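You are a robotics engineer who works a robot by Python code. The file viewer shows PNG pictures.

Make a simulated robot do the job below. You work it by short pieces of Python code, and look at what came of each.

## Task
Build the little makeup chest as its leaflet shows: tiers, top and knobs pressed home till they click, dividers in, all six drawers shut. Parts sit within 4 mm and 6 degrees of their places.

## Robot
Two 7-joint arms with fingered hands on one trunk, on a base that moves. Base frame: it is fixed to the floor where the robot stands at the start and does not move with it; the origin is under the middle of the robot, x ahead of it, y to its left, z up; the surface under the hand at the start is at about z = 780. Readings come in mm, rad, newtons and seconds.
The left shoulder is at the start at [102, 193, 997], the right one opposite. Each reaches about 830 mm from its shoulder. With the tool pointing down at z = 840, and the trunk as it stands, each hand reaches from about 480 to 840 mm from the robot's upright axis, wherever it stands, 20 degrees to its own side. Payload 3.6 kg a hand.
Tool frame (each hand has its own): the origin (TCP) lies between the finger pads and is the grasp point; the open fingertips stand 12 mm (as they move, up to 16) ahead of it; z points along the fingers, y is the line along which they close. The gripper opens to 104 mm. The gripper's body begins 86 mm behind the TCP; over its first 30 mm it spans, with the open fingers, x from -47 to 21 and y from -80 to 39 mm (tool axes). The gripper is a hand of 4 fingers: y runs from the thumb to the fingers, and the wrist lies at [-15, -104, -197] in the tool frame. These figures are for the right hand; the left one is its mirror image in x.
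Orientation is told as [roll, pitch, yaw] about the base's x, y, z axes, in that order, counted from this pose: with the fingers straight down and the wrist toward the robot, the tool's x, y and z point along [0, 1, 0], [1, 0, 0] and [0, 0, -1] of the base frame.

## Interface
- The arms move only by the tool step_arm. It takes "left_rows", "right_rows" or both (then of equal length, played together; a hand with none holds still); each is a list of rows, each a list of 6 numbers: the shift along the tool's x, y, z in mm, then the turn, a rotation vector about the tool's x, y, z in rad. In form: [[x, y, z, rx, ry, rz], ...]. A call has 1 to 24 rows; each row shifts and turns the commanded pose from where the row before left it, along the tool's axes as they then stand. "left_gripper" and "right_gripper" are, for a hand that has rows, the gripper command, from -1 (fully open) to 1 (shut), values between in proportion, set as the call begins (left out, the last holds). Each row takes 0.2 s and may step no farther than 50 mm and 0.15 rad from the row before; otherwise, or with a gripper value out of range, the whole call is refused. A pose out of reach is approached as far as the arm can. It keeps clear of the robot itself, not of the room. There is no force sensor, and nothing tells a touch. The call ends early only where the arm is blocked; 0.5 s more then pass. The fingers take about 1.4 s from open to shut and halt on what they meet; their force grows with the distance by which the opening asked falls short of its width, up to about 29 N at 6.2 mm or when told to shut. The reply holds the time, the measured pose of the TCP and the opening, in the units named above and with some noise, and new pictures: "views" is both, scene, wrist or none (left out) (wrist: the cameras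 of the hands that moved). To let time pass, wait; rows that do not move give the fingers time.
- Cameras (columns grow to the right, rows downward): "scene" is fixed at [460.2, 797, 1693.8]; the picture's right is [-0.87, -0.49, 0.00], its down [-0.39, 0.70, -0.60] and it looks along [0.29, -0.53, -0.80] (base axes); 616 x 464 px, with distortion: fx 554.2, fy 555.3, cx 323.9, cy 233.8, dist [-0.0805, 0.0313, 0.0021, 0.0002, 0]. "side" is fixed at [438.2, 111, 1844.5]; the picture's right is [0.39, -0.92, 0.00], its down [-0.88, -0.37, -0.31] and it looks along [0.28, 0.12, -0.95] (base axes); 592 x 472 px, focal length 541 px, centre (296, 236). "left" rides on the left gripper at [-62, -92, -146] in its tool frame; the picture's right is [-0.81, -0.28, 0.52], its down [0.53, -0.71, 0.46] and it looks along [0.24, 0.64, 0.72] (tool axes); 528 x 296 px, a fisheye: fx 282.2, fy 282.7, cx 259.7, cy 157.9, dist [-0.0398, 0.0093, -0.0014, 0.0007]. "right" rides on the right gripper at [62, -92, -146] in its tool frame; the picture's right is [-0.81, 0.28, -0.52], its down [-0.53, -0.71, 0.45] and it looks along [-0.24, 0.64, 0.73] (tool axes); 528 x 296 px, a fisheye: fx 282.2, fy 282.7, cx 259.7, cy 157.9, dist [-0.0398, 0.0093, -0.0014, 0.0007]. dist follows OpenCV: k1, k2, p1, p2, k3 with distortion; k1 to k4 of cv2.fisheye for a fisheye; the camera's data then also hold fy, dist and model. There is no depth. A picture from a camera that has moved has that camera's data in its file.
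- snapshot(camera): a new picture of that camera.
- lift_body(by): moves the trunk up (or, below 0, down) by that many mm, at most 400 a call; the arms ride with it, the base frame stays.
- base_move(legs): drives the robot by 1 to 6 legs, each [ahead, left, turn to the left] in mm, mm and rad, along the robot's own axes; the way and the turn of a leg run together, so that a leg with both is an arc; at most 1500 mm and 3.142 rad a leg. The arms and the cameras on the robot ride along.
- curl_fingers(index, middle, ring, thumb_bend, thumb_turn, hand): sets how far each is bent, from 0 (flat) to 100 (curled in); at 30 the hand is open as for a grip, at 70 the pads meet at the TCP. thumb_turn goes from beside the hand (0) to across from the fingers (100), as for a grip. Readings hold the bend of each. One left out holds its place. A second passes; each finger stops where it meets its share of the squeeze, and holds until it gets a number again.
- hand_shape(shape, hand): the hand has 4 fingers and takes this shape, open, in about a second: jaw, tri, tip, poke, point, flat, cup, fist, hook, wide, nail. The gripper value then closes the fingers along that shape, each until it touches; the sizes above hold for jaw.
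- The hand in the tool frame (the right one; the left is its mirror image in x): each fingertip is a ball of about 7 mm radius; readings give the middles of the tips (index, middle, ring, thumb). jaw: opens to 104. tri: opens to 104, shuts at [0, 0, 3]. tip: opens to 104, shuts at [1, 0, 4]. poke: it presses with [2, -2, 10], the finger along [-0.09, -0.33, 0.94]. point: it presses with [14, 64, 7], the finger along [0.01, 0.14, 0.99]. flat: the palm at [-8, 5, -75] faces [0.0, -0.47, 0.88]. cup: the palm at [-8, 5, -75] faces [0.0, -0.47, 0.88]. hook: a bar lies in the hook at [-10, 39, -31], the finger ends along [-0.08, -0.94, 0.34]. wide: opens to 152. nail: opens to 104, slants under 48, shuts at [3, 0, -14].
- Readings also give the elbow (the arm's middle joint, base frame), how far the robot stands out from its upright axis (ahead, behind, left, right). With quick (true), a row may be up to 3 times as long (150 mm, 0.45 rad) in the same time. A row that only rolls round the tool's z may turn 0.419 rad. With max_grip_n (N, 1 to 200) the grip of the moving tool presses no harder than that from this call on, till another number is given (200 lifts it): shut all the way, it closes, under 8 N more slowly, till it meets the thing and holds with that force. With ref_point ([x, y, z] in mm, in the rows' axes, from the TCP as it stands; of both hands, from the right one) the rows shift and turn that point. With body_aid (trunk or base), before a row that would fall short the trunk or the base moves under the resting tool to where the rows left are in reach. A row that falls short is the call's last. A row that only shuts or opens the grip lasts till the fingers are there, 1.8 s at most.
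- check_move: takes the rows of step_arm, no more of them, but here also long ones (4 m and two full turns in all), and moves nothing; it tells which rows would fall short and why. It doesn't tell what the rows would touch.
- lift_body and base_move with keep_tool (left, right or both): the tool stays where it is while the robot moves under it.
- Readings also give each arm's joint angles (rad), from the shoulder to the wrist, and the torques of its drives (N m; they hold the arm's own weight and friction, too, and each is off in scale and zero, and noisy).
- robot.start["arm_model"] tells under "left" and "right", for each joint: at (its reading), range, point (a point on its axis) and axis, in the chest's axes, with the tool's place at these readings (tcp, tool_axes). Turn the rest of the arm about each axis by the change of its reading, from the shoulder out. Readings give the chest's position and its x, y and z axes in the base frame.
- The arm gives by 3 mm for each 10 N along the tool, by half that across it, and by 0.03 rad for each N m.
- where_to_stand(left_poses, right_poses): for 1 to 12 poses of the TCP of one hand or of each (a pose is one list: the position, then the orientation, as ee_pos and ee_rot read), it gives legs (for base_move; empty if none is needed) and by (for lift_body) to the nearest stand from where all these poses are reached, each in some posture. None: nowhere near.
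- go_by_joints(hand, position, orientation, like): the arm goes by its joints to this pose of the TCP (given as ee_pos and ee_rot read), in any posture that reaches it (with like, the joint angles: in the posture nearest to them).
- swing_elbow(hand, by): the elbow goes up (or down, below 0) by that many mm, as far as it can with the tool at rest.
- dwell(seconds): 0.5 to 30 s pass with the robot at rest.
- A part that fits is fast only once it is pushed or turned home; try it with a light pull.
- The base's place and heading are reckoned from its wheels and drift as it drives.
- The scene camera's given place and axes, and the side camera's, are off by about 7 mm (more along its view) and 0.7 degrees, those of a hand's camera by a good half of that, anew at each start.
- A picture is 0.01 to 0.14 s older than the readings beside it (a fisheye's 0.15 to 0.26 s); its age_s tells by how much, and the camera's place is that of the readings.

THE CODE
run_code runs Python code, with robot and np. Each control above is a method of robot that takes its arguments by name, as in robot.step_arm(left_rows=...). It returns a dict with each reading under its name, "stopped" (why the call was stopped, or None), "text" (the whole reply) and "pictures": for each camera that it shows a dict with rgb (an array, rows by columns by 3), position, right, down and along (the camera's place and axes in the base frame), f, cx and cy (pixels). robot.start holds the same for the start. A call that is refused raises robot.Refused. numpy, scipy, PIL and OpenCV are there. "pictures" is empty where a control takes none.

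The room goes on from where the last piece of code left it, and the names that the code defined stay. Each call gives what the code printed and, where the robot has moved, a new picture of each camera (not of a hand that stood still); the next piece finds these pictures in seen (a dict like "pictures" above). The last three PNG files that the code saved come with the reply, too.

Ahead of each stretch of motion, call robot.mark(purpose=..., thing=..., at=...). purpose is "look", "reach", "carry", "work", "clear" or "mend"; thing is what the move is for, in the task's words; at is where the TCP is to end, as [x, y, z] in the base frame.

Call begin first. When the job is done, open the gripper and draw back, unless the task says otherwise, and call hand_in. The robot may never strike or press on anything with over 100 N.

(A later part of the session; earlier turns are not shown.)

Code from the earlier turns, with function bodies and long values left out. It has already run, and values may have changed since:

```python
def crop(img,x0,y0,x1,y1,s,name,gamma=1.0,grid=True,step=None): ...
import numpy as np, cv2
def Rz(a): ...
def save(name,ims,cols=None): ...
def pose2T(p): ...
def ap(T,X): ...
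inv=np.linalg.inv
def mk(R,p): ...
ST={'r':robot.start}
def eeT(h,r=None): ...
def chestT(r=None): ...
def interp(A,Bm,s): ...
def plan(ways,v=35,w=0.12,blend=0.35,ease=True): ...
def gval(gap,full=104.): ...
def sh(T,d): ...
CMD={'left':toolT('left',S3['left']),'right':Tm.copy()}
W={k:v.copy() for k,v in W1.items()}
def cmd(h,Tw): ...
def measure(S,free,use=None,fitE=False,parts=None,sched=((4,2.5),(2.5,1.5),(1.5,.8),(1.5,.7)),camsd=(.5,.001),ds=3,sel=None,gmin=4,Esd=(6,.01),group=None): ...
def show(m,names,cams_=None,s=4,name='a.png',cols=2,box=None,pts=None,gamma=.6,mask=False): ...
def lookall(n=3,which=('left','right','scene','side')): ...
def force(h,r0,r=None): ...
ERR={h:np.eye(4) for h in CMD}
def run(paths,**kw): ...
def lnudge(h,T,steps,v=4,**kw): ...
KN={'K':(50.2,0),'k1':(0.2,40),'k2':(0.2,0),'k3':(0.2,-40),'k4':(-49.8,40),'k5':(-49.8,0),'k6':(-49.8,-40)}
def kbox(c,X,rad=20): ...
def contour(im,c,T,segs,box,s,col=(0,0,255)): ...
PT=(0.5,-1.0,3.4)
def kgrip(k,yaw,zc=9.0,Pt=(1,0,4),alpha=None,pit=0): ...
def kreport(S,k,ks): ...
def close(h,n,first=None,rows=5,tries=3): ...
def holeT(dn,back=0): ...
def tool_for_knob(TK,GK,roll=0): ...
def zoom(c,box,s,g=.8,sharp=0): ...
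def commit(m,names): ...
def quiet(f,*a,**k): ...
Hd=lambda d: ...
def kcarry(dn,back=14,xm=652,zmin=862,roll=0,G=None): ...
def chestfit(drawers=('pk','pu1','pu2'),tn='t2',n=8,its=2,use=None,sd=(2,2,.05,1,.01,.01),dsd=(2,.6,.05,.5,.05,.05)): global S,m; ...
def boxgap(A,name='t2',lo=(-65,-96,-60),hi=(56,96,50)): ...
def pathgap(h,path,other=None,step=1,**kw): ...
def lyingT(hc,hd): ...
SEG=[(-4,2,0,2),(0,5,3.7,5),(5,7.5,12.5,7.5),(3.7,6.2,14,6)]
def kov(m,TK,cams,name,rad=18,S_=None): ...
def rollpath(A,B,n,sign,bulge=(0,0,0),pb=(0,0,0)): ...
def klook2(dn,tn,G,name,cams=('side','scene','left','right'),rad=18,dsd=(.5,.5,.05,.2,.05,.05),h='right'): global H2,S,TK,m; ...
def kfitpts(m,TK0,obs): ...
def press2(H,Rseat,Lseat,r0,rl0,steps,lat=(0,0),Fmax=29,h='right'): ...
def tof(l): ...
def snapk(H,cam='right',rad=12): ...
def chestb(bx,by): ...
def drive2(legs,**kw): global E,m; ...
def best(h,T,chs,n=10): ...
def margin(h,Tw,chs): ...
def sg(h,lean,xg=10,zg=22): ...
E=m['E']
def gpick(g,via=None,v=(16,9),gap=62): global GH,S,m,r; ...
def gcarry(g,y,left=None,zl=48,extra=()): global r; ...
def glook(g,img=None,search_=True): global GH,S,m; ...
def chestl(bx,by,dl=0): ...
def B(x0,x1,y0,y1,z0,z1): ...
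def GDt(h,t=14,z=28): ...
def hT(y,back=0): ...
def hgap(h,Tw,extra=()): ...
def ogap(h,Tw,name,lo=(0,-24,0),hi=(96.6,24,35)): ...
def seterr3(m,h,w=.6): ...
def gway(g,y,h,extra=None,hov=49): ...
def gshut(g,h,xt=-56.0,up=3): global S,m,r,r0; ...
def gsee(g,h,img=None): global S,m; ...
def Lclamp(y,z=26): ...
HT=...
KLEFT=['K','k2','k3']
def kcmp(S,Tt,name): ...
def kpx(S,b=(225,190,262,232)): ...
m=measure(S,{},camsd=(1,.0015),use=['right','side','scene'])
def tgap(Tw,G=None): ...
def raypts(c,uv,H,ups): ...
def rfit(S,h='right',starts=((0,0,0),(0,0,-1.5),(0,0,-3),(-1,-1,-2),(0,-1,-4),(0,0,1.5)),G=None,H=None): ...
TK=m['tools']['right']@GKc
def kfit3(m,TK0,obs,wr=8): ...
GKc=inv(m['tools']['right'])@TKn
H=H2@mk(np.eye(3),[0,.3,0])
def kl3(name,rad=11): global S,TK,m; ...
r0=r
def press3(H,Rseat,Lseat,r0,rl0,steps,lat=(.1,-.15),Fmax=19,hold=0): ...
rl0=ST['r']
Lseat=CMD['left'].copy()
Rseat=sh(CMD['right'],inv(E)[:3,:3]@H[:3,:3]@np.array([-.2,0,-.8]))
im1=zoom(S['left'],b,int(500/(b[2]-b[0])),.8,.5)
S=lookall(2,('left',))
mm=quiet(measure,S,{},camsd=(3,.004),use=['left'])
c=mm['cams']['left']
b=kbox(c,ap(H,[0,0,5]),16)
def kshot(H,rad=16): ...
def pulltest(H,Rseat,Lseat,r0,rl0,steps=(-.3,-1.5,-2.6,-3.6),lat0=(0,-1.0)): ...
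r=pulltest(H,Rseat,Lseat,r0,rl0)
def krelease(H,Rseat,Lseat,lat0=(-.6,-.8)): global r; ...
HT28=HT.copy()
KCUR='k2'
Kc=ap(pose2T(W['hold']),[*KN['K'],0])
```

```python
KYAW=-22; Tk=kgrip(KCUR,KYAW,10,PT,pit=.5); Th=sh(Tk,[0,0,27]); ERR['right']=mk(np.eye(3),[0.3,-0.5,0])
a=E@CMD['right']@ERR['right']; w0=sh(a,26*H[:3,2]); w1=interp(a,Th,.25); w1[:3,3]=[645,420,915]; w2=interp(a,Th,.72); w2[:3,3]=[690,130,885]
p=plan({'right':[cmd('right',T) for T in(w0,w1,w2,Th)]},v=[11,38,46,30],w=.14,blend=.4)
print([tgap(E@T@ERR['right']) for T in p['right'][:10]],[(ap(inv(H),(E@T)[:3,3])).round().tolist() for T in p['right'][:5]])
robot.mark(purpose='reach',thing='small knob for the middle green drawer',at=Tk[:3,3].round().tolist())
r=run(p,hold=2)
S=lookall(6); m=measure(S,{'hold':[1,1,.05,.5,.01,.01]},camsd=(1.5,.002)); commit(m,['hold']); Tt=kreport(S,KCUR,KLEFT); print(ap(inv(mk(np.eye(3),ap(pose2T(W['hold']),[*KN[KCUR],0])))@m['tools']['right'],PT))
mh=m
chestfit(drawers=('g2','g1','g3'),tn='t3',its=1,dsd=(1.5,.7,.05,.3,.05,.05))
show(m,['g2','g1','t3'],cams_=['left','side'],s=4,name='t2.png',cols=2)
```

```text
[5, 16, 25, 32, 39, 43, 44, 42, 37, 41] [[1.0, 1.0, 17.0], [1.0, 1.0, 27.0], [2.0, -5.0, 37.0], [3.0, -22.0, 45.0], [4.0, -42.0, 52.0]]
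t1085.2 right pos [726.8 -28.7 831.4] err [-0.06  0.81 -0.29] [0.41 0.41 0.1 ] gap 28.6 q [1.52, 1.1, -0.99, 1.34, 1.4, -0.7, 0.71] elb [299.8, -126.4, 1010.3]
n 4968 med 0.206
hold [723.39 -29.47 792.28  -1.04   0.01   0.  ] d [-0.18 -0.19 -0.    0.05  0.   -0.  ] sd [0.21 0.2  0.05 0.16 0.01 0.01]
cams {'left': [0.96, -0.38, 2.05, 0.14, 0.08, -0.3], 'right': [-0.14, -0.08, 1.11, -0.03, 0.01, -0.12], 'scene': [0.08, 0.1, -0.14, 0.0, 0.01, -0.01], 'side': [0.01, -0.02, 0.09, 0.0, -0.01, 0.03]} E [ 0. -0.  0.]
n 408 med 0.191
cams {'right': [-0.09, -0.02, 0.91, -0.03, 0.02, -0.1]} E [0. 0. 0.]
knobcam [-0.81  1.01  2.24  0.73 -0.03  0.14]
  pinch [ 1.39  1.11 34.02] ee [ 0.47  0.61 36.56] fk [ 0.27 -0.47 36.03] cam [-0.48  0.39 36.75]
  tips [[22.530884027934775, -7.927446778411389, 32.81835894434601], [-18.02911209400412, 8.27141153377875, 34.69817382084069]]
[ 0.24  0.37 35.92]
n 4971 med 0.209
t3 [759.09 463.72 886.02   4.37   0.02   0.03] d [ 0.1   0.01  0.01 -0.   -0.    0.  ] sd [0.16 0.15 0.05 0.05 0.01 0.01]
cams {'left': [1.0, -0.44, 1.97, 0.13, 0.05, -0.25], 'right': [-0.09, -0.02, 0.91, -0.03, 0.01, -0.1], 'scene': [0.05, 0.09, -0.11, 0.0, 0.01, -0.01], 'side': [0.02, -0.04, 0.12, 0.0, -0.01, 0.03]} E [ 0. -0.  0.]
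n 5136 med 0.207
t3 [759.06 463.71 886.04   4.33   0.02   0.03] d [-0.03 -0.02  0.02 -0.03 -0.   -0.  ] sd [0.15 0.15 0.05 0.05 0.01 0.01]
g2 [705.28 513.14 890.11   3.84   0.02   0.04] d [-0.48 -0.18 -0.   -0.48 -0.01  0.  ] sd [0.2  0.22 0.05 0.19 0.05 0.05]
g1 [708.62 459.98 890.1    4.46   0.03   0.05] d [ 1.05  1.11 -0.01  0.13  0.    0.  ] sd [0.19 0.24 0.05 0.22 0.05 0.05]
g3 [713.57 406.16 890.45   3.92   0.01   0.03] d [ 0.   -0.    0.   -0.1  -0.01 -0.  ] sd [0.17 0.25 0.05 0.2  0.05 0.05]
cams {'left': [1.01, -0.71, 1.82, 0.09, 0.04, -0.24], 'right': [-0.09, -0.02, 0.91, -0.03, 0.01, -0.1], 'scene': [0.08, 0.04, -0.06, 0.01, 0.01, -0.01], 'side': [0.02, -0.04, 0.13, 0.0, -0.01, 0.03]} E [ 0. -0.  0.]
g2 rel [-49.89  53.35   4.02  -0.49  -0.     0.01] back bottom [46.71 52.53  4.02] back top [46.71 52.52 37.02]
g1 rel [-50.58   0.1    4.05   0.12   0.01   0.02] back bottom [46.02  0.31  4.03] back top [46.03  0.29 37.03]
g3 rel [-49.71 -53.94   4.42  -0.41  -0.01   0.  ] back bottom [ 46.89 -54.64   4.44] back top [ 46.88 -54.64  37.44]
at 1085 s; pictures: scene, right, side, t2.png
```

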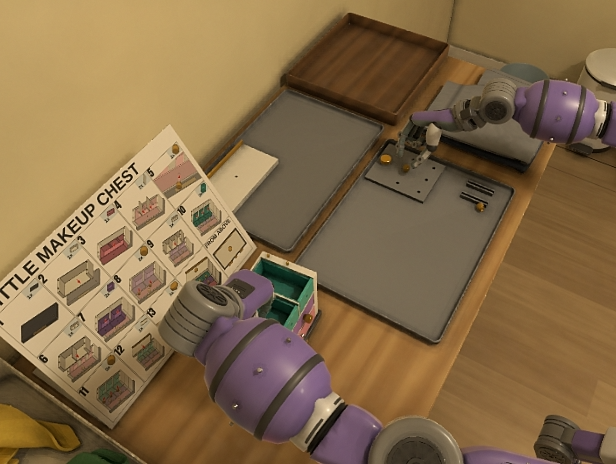

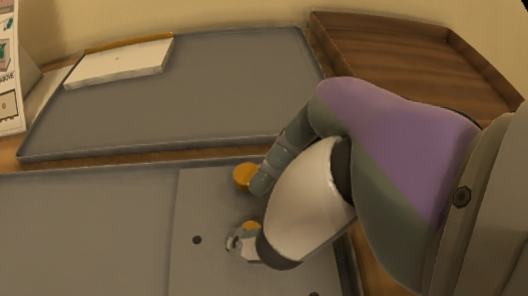

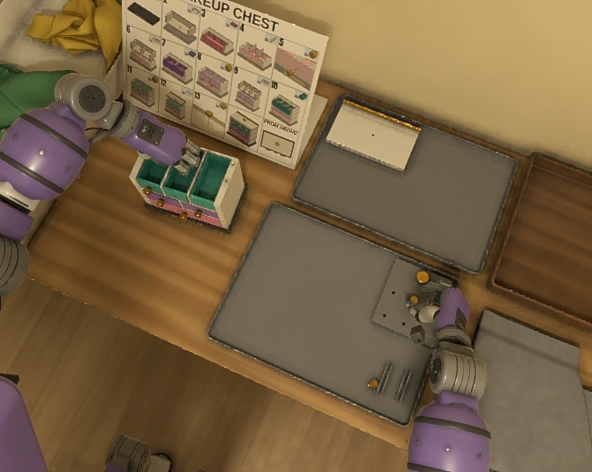

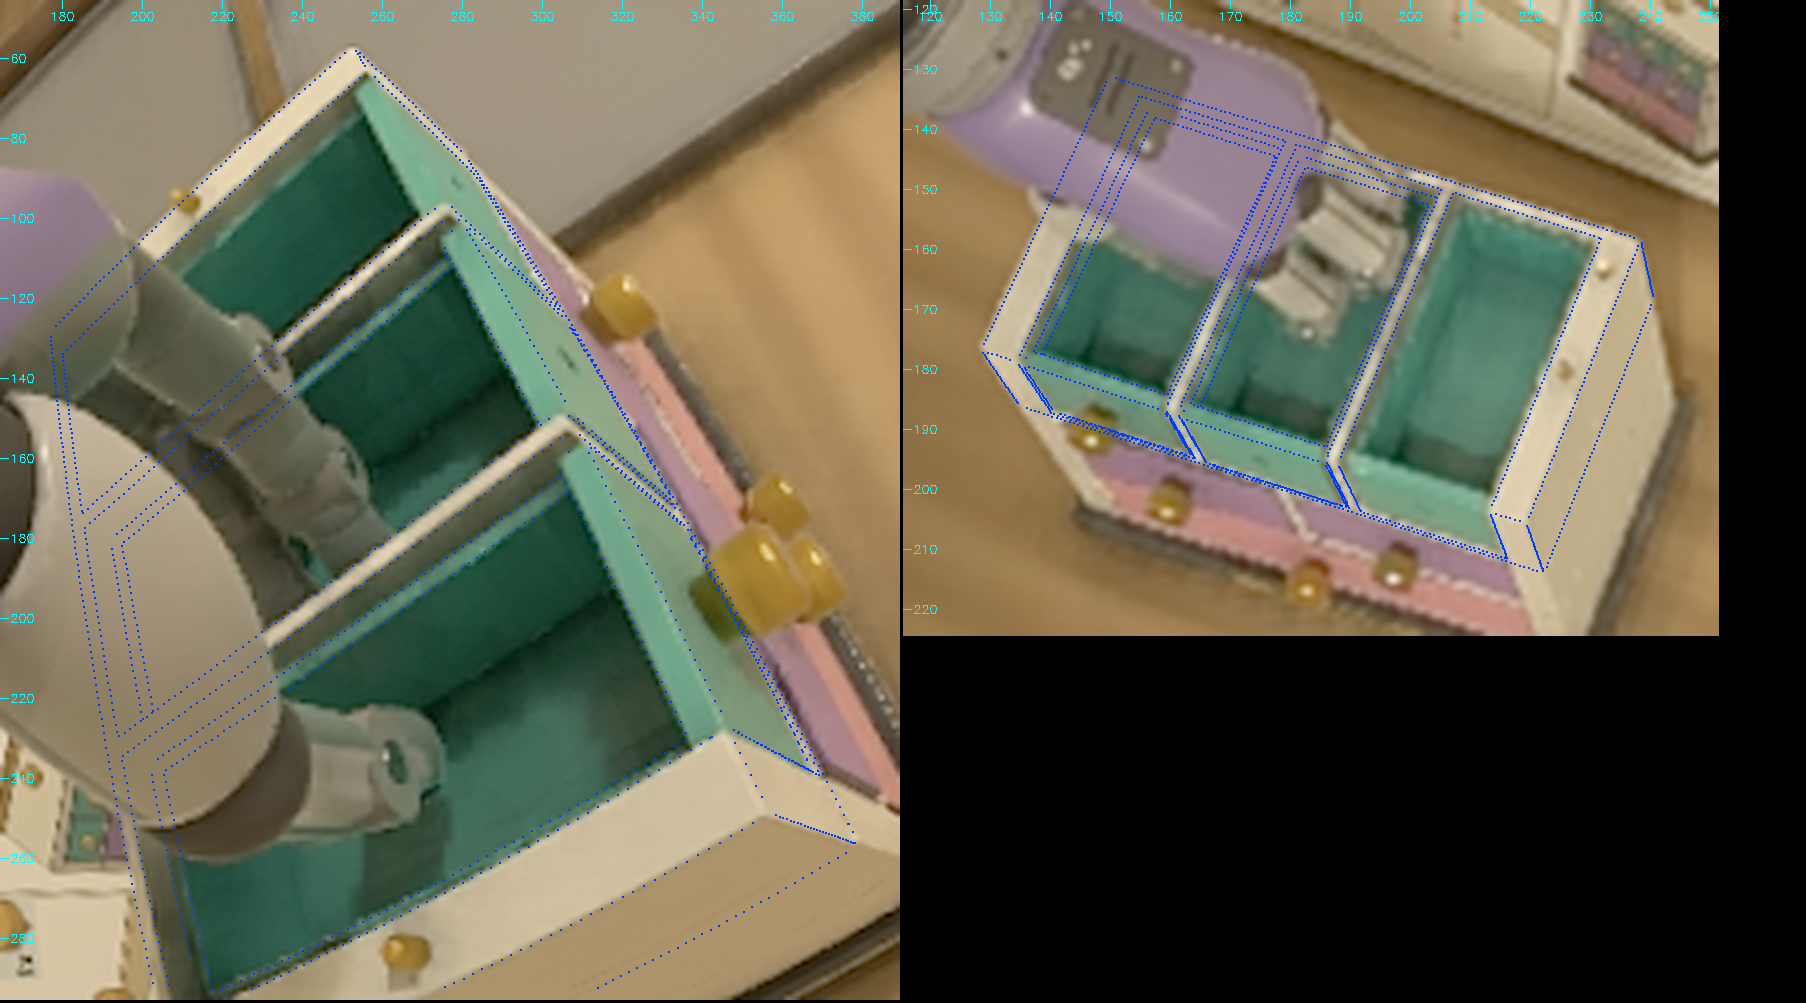

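```python
ERR['right']=inv(E@CMD['right'])@mh['tools']['right']
Tk=sh(kgrip(KCUR,KYAW,10.3,PT,pit=.5),Rz(np.radians(KYAW))@np.array([0,.6,0])); r0=ST['r']
r=run(plan({'right':[cmd('right',sh(Tk,[0,0,8])),cmd('right',Tk)]},v=[14,4]),hold=3); print(force('right',r0),r['right_fingertips'])
S=lookall(8); Tt=kreport(S,KCUR,KLEFT); print(kpx(S)); kcmp(S,Tt,'t1.png')
```

```text
t1086.9 right pos [724.2 -27.5 804.1] err [-2.6   1.81 -1.99] [ 0.29  0.32 -0.09] gap 28.6 q [1.46, 1.08, -0.99, 1.33, 1.38, -0.63, 0.71] elb [301.5, -124.5, 999.9]
[-0.85  0.22  0.14] [[-0.4, 22.0, 3.8], [-10.2, -4.5, -46.5], [-24.9, -7.4, -54.4], [0.2, -21.7, 2.8]]
n 410 med 0.162
cams {'right': [0.4, -1.07, 0.01, 0.05, 0.01, -0.03]} E [ 0. -0.  0.]
knobcam [-1.24  1.64  4.25  1.4  -0.11  0.46]
  pinch [2.81 1.92 5.88] ee [-2.07  1.8   9.24] fk [-0.55 -0.32  9.88] cam [-0.93  1.28  8.67]
  tips [[23.87477486820956, -7.324825927644968, 5.038038108671789], [-16.556676441883084, 9.256374444532954, 6.226120251158143]]
(np.float64(249.72494311367734), np.float64(213.1648611781385), np.float64(687.4870813335485))
at 1087 s; pictures: scene, right, side, t1.png
```

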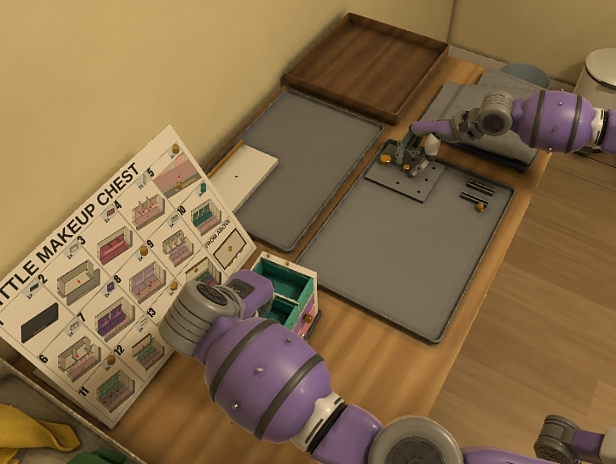

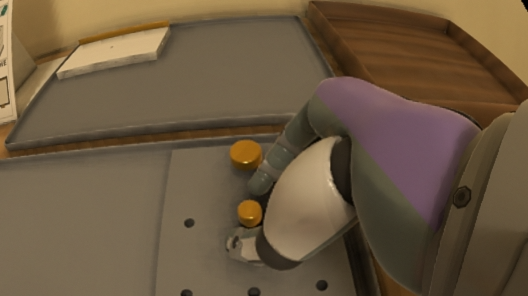

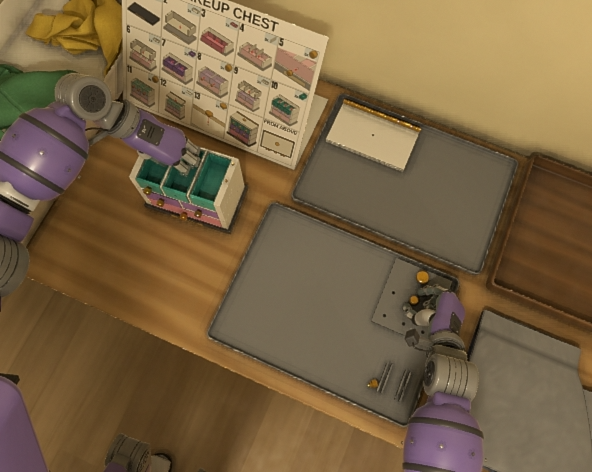

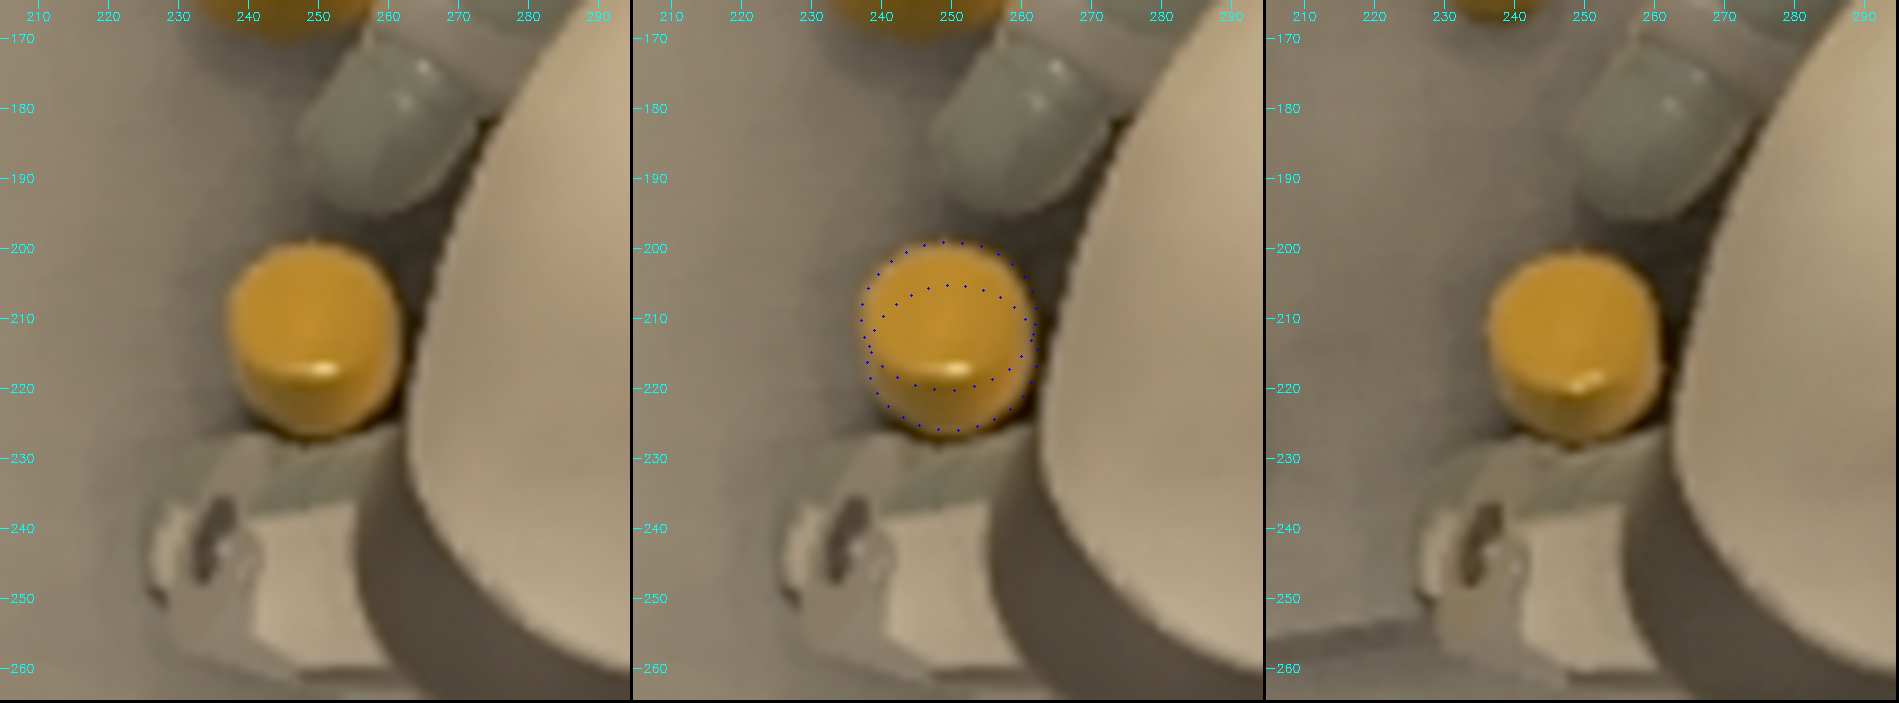

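```python
r=lnudge('right',mk(Rz(np.radians(KYAW)),[0,0,0]),[[0,-.5,1.5]],v=1.6,hold=1)
S=lookall(6,('right',)); k0=kpx(S); print(k0,ap(inv(mk(np.eye(3),ap(pose2T(W['hold']),[*KN[KCUR],0])))@E@eeT('right'),PT))
if 247.9<k0[0]<249.8:
    r=close('right',7,rows=7)
    S=lookall(6); m=measure(S,{},camsd=(1,.0015),use=['right']); Tt=m['tools']['right']
    GKn=inv(Tt)@mk(Rz(np.radians(KYAW)),ap(pose2T(W['hold']),[*KN[KCUR],0])); print(GKn[:3,2:],GKc[:3,2:])
    b_=(205,165,295,265); save('t2.png',[crop(S['right'],*b_,7,None,.7)],2)
```

```text
t1087.5 right pos [725.5 -27.8 807.1] err [-1.12  1.97 -0.49] [ 0.29  0.32 -0.09] gap 28.6 q [1.46, 1.09, -0.99, 1.33, 1.38, -0.63, 0.72] elb [299.2, -122.3, 1003.7]
(np.float64(249.8266906062275), np.float64(213.69510220891175), np.float64(668.7145566286533)) [-0.78  1.5  12.24]
at 1088 s; pictures: scene, side
```

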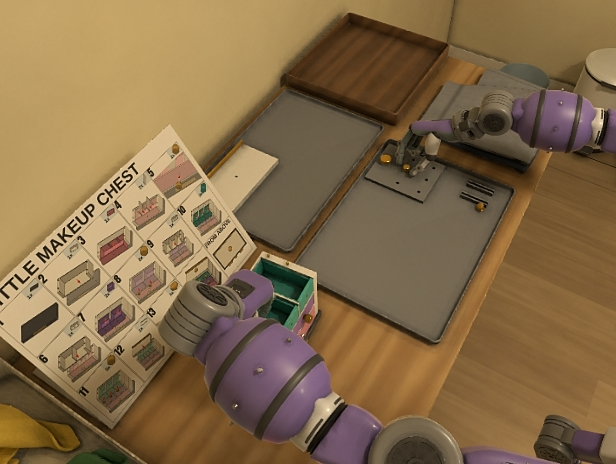

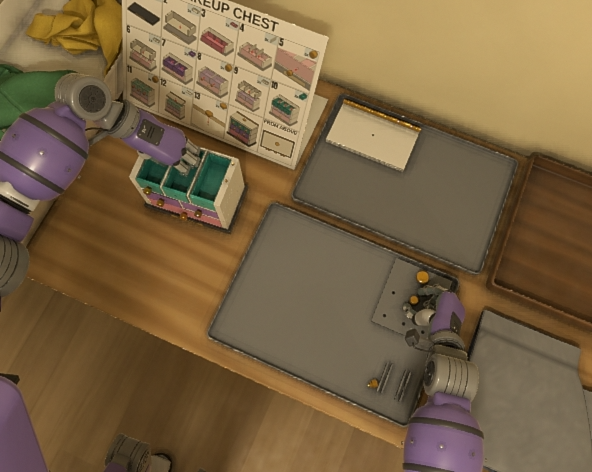

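```python
r=lnudge('right',mk(Rz(np.radians(KYAW)),[0,0,0]),[[0,-.9,-.3]],v=1.6,hold=1)
S=lookall(6,('right',)); k0=kpx(S); print(k0,ap(inv(mk(np.eye(3),ap(pose2T(W['hold']),[*KN[KCUR],0])))@E@eeT('right'),PT))
if 247.7<k0[0]<249.6:
    r=close('right',7,rows=7)
    S=lookall(6); m=measure(S,{},camsd=(1,.0015),use=['right']); Tt=m['tools']['right']
    GKn=inv(Tt)@mk(Rz(np.radians(KYAW)),ap(pose2T(W['hold']),[*KN[KCUR],0])); print(GKn[:3,2:],GKc[:3,2:])
    b_=(205,165,295,265); save('t2.png',[crop(S['right'],*b_,7,None,.7)],2)
```

```text
t1088.0 right pos [724.4 -28.6 806.5] err [-1.88  2.01 -0.79] [ 0.29  0.32 -0.09] gap 28.6 q [1.46, 1.09, -0.99, 1.33, 1.38, -0.63, 0.71] elb [296.7, -126.7, 1003.8]
(np.float64(248.74255963596835), np.float64(213.90632976591795), np.float64(701.5203115789204)) [-1.88  0.7  11.64]
gap 8.3 [[1.1, 10.9, 3.7], [-7.4, -2.0, -57.4], [-25.4, -4.1, -64.2], [-0.2, -15.1, 2.9]]
n 410 med 0.187
cams {'right': [1.61, -0.97, 1.54, -0.01, 0.06, -0.11]} E [ 0. -0.  0.]
[[ 0.55 -4.87]
 [-0.01 -0.24]
 [-0.84 13.06]] [[ 0.56 -5.72]
 [ 0.   -2.61]
 [-0.83 10.91]]
at 1091 s; pictures: scene, right, side, t2.png
```

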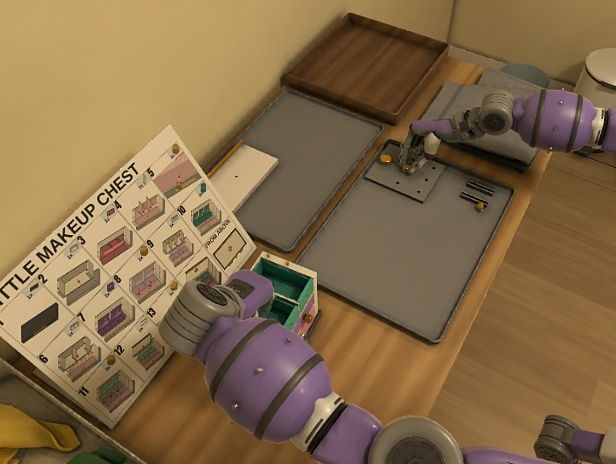

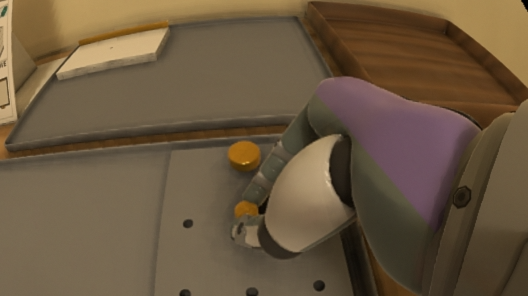

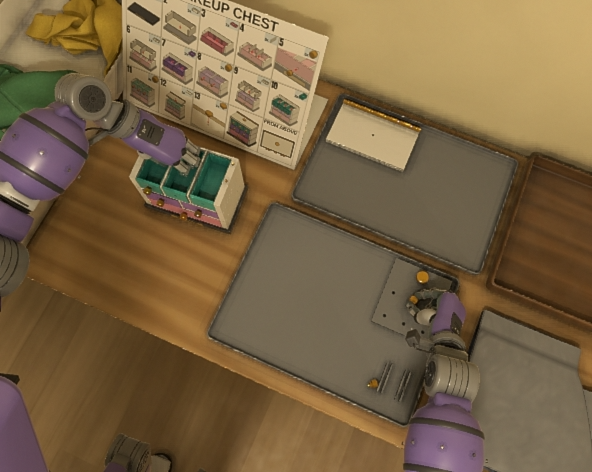

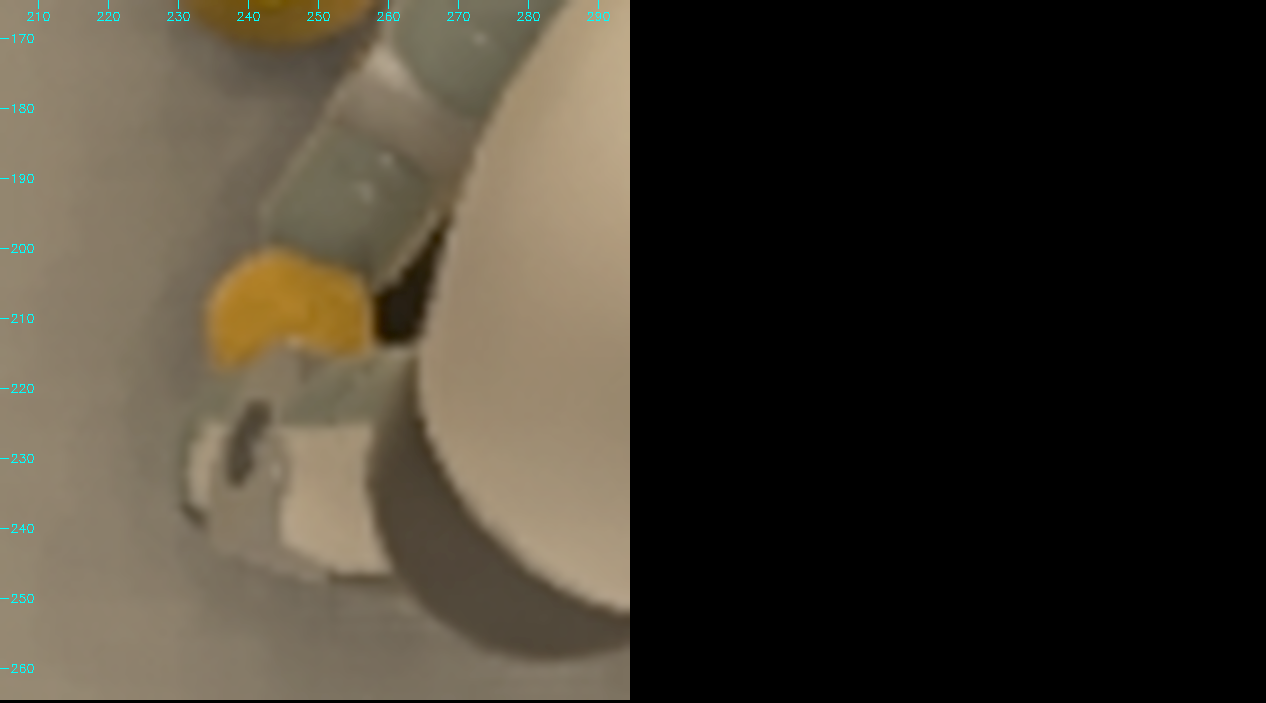

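```python
robot.mark(purpose='carry',thing='small knob for the middle green drawer',at=tool_for_knob(holeT('g1'),GKn)[:3,3].round().tolist())
C=CMD['right']
r=run(plan({'right':[sh(C,[0,0,9]),sh(C,[0,0,42])]},v=[4,16]),hold=2,max_grip_n=8); print(r['right_fingertips'])
KLEFT.remove(KCUR)
S=lookall(6,('right',)); save('t1.png',[crop(S['right'],*b_,7,None,.7)],1)
```

```text
t1092.3 right pos [724.8 -30.7 848.9] err [-1.48 -0.09 -0.39] [ 0.29  0.32 -0.09] gap 8.8 q [1.55, 1.13, -1.0, 1.38, 1.39, -0.71, 0.75] elb [296.3, -131.7, 1021.2]
[[1.1, 10.9, 3.7], [-7.4, -2.0, -57.4], [-25.2, -3.9, -65.7], [-0.7, -13.2, 2.6]]
at 1092 s; pictures: scene, right, side, t1.png
```

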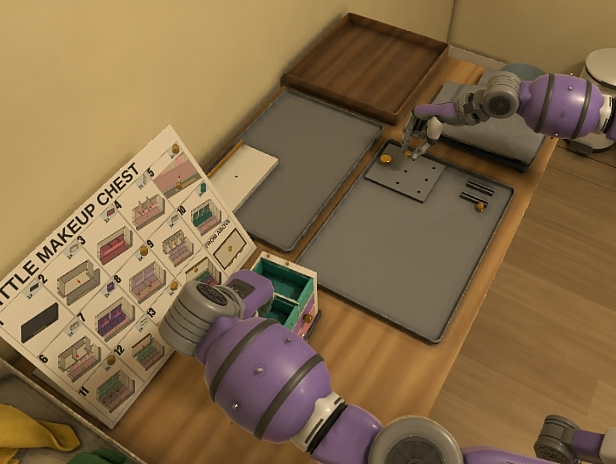

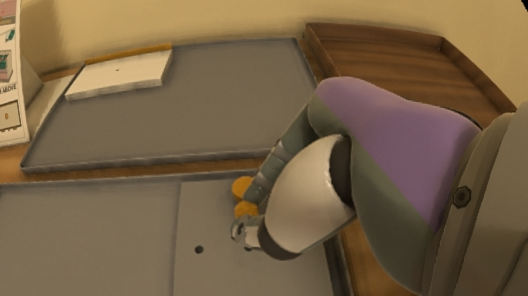

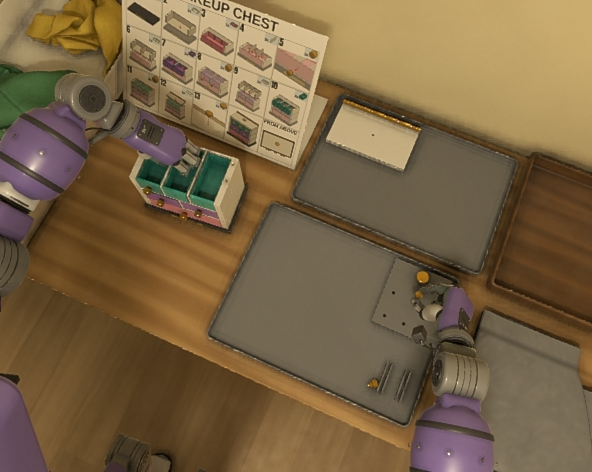

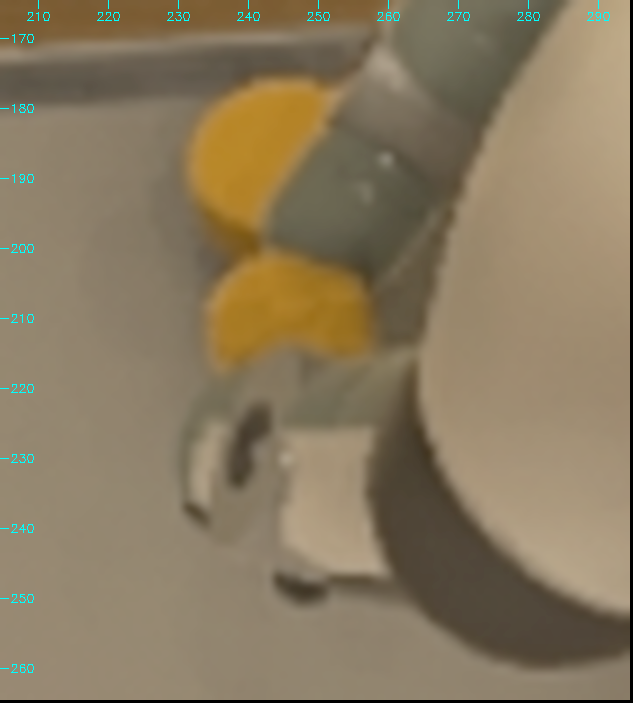

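```python
GKc=GKn.copy(); GKc[:3,3]=[-4.8,-1.4,12.6]; ERR['right']=mk(np.eye(3),[1.0,-.3,0]); H=holeT('g1')
p=kcarry('g1',back=10,xm=655,zmin=905,G=GKc)
gp=[tgap(E@T@ERR['right']) for T in p['right']]; print(gp)
r=run(p,hold=2); print(r['right_fingertips'])
def kl3(name,rad=11,zc=4):
    global S,m,TK
    S=lookall(8,('left','right')); m=quiet(measure,S,{},camsd=(1.5,.002)); mr=rfit(S,starts=((0,0,0),(0,0,-1.5),(-1,-1,-2),(0,0,-3)))
    m['cams']['right']=mr['cams']['right']; m['tools']['right']=mr['tools']['right']; TK=m['tools']['right']@GKc
    print('tip (up,left,out)',ap(inv(H)@TK,[0,0,-4.]).round(2),'ee',ap(inv(H)@E@eeT('right')@GKc,[0,0,-4.]).round(2))
    c=m['cams']['left']; b=kbox(c,ap(H,[0,0,zc]),rad); s_=int(600/(b[2]-b[0])); im=zoom(S['left'],b,s_,.8,.5); im2=im.copy(); contour(im2,c,TK,SEG[:3],b,s_); contour(im2,c,H,[(0,2.25,0,2.25)],b,s_,(0,255,0))
    c=m['cams']['right']; b=kbox(c,ap(TK,[0,0,9]),12); s_=int(600/(b[2]-b[0])); im3=zoom(S['right'],b,s_,.8,.5); contour(im3,c,TK,[(12.5,7.3,12.5,7.3)],b,s_)
    save(name,[im,im2,im3],3)
kl3('t2.png',rad=15,zc=9)
```

```text
[367, 342, 319, 293, 263, 231, 199, 167, 136, 107, 82, 63, 53, 47, 43, 38, 31, 24, 16, 13]
t1096.8 right pos [685.6 463.6 913.9] err [0.11 1.21 1.29] [ 0.32  0.36 -0.14] gap 8.8 q [1.96, 0.33, -1.55, 1.7, 0.55, -0.7, -0.2] elb [457.5, 68.7, 1040.8]
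[[1.1, 10.9, 3.7], [-7.4, -2.0, -57.4], [-25.2, -3.9, -65.7], [-0.7, -13.2, 2.6]]
tip (up,left,out) [-0.07  0.86  4.41] ee [2.02 1.47 5.26]
at 1097 s; pictures: scene, right, side, t2.png
```

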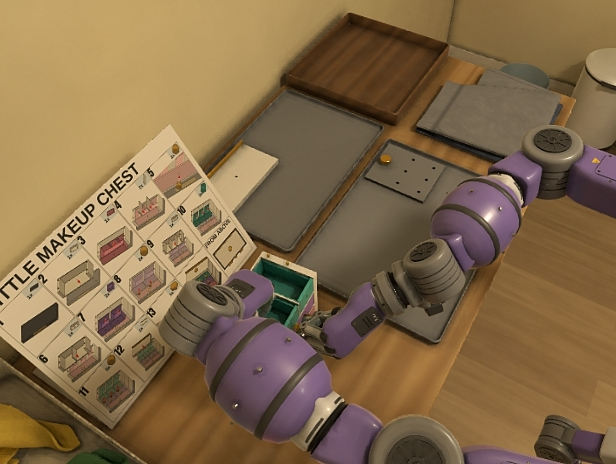

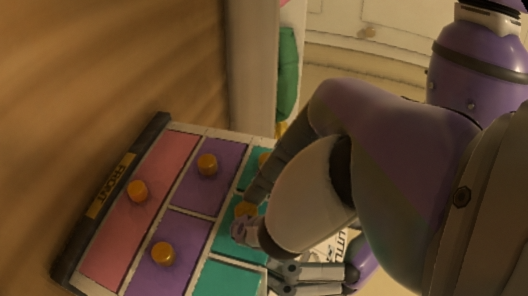

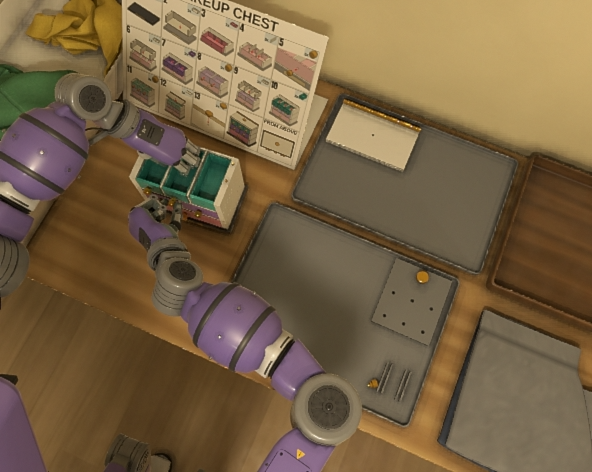

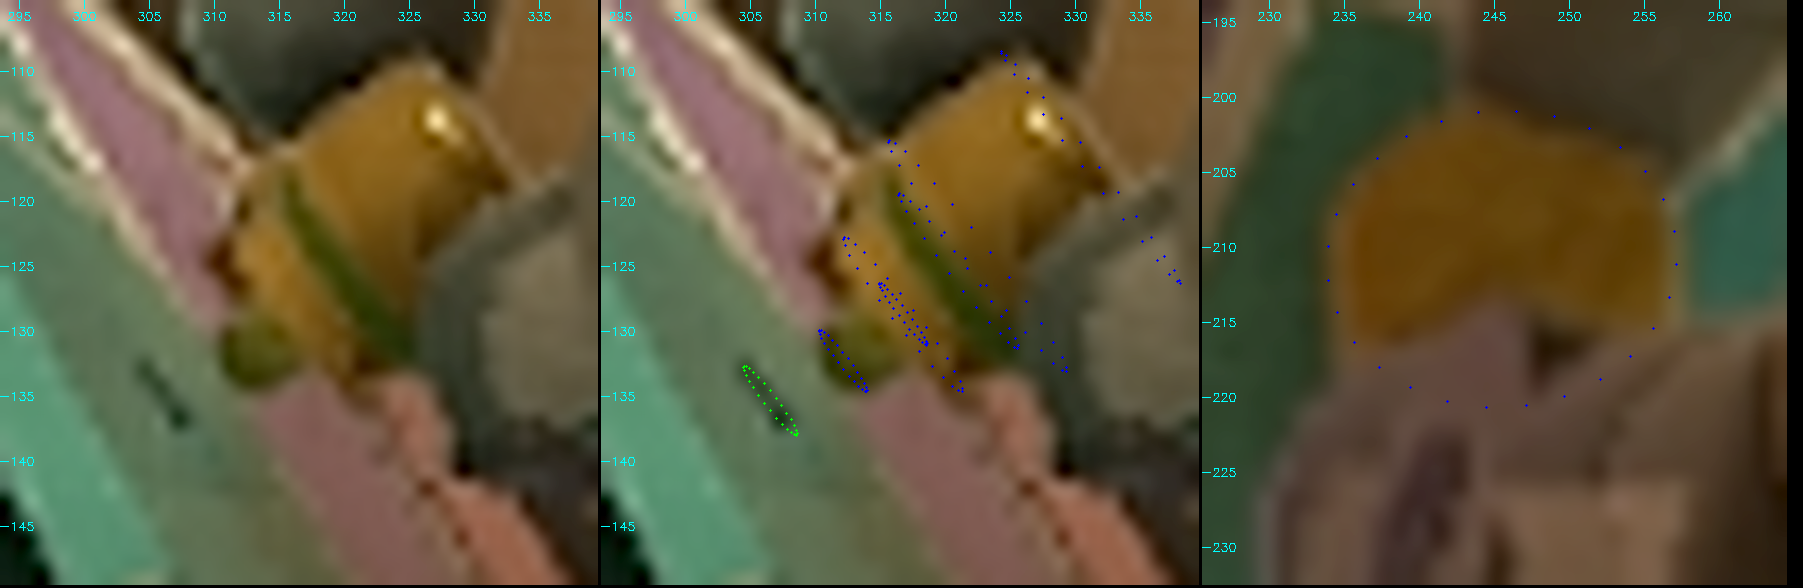

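```python
robot.mark(purpose='work',thing='press the small knob into the middle green drawer',at=tool_for_knob(H,GKc)[:3,3].round().tolist())
r=lnudge('right',H,[[0,-1.1,-3.4]],v=1.8,hold=2); r0=r
kl3('t1.png')
```

```text
t1097.7 right pos [686.9 463.7 912.7] err [-2.07  2.12  0.09] [ 0.32  0.36 -0.14] gap 8.8 q [1.96, 0.32, -1.55, 1.7, 0.55, -0.7, -0.2] elb [457.5, 68.7, 1040.8]
tip (up,left,out) [-0.25  0.37  2.41] ee [0.82 1.46 3.95]
at 1098 s; pictures: scene, side, t1.png
```

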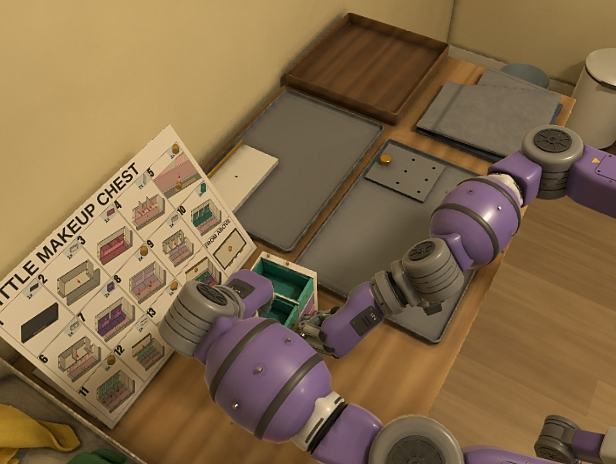

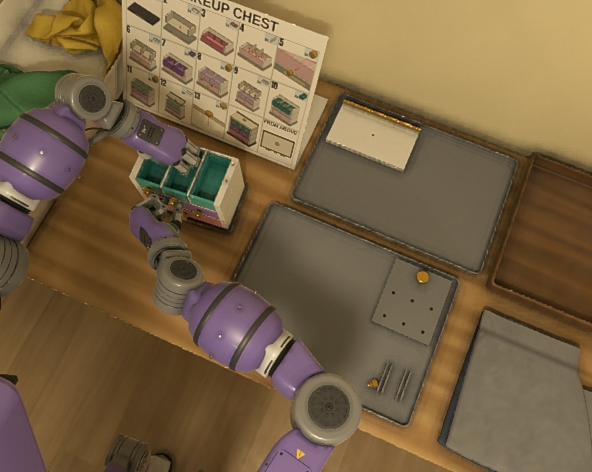

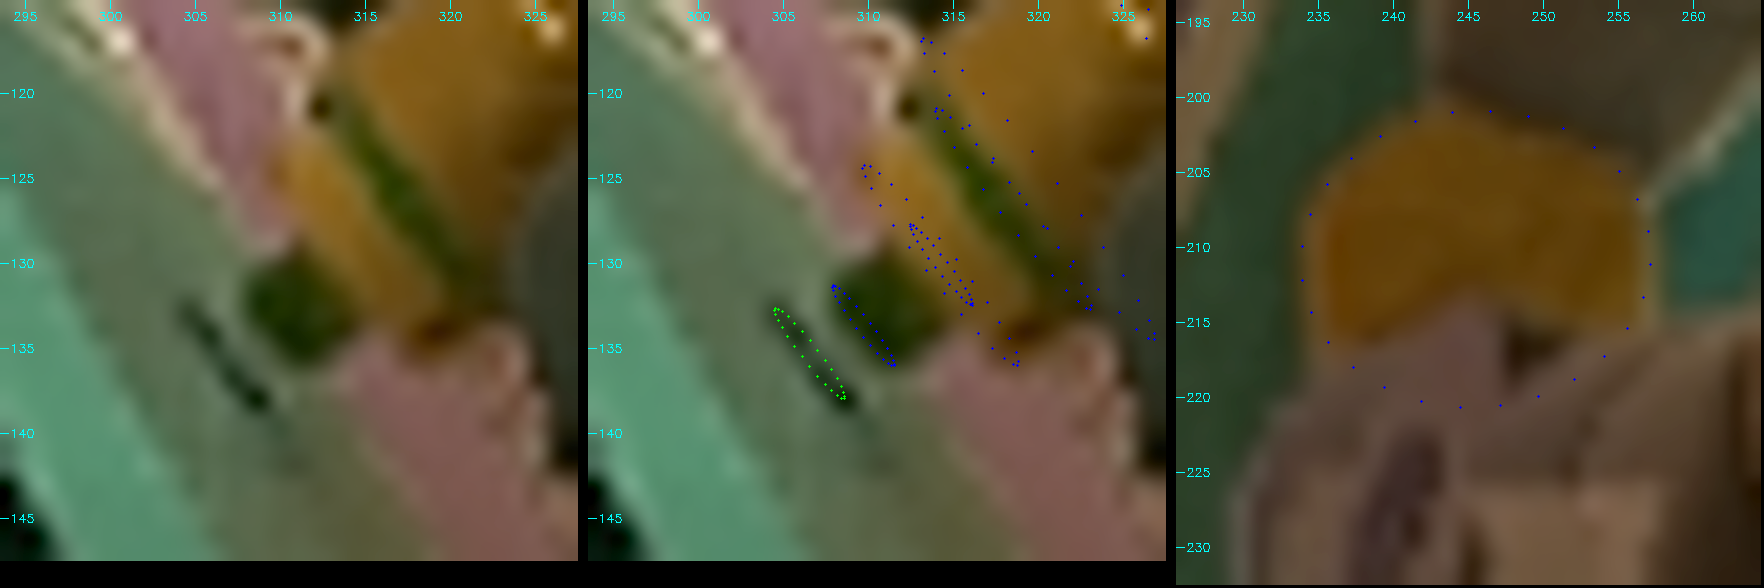

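```python
r=lnudge('right',H,[[.1,-.3,-2],[.1,-.4,-6.0]],v=[1.2,1.4],hold=2); print(force('right',r0),r['right_fingertips'])
kl3('t2.png')
```

```text
t1099.2 right pos [693.1 461.8 912.3] err [-1.88  0.11 -0.4 ] [ 0.32  0.36 -0.14] gap 8.8 q [1.97, 0.32, -1.56, 1.67, 0.56, -0.68, -0.21] elb [455.6, 68.8, 1044.1]
[ 1.04 -0.27 -0.84] [[1.1, 10.9, 3.7], [-7.4, -2.0, -57.4], [-25.2, -3.9, -65.7], [-0.7, -13.2, 2.6]]
tip (up,left,out) [-0.81 -0.41 -2.94] ee [ 0.42 -0.95 -2.07]
at 1099 s; pictures: scene, right, side, t2.png
```

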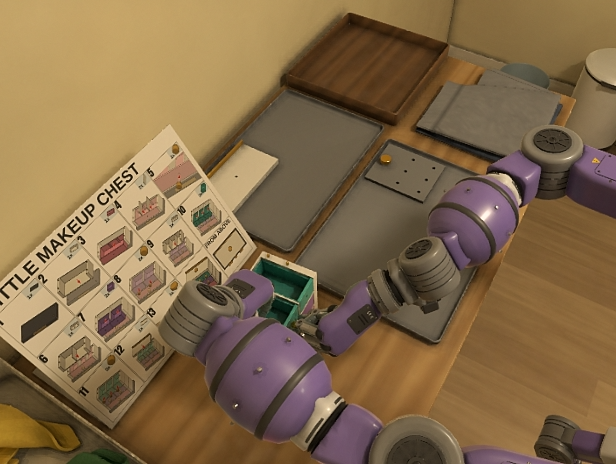

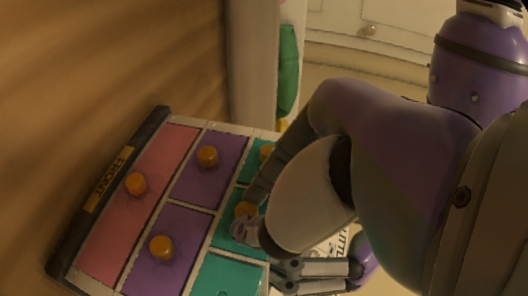

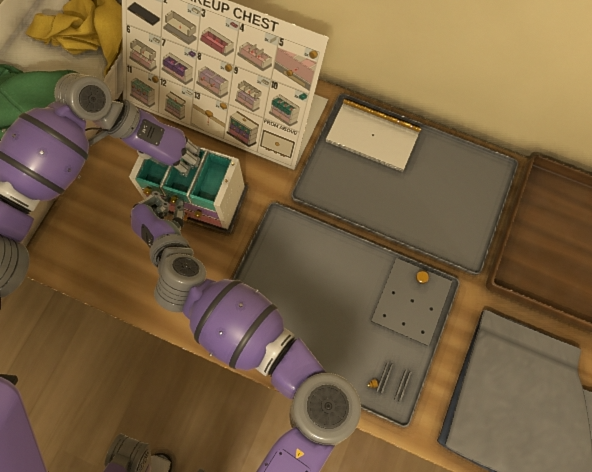

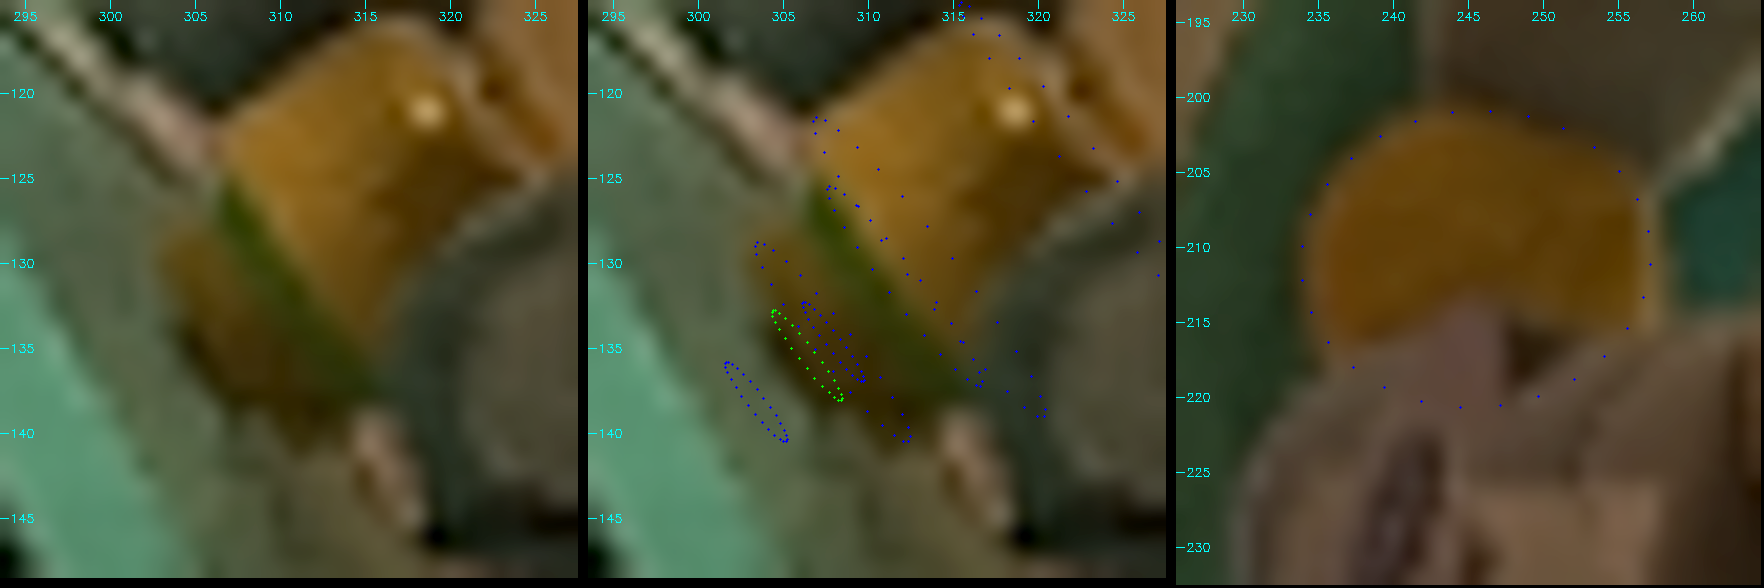

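```python
robot.mark(purpose='work',thing='steady the chest and press the small knob home in the middle green drawer',at=tool_for_knob(H,GKc)[:3,3].round().tolist())
r=lnudge('right',H,[[.2,.2,-1.4]],v=1.4,show=False)
rl0=ST['r']; r=close('left',12,rows=4); print(force('left',rl0),force('right',r0))
Lseat=CMD['left'].copy(); Rseat=CMD['right'].copy()
r=press3(H,Rseat,Lseat,r0,rl0,((3.5,1.0,5,None),(6.3,2.8,8,None)),lat=(.1,-.2))
if r['right_finger_gap']>5 and -force('right',r0)@H[:3,2]>6.5:
    r=press3(H,Rseat,Lseat,r0,rl0,((9,4.5,10,16),(11.5,6.5,11,None),(13.3,8,11,None),(15,9,11,None)),lat=(.1,-.2),Fmax=19.3)
    im1=kshot(H)
    r=press3(H,Rseat,Lseat,r0,rl0,((6,3,8,None),(2.5,1,5,10)),lat=(.1,-.2),Fmax=40)
    save('a.png',[im1,kshot(H)],2)
```

```text
gap 2.7 [[-6.8, 7.9, 4.3], [11.3, 7.5, 3.8], [27.6, 8.6, 0.5], [-0.3, -11.2, 3.0]]
[-1.98  3.33 -0.13] [ 3.   -1.98 -1.82]
a 3.5 F [ 3.5 -4.5  1.4] L [-3.6  2.3 -5.6] tcp [ 4.4  1.9 13.9] gap 8.9 [1.1, 10.9, 3.7] [-0.7, -13.2, 2.6] Lgap 2.1
a 6.3 F [10.7 -1.8  0.4] L [-8.   1.8 -8.9] tcp [ 5.6  4.  11.1] gap 9.2 [1.1, 10.9, 3.7] [1.6, -12.7, 2.7] Lgap 2.3
a 9 F [14.8  0.7 -0.2] L [-10.    0.4  -9.9] tcp [ 4.6  2.1 10. ] gap 9.3 [1.9, 10.4, 3.7] [2.0, -11.8, 1.5] Lgap 2.8
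a 11.5 F [21.5  1.8  0.5] L [-13.8   0.4  -9.2] tcp [4.9 2.3 9.7] gap 9.3 [2.3, 9.5, 4.3] [2.0, -11.8, 1.5] Lgap 3.2
a 6 F [ 9.  -0.9  0.1] L [-5.1  2.  -6.7] tcp [ 4.4  2.2 10.5] gap 9.2 [2.2, 10.7, 4.2] [0.2, -12.3, 1.8] Lgap 3.6
a 2.5 F [ 3.  -2.  -0.4] L [ 2.4  1.7 -5. ] tcp [ 5.8  1.2 12.4] gap 8.5 [1.0, 11.5, 3.9] [1.0, -12.4, 3.9] Lgap 2.1
at 1107 s; pictures: scene, left, side, a.png
```

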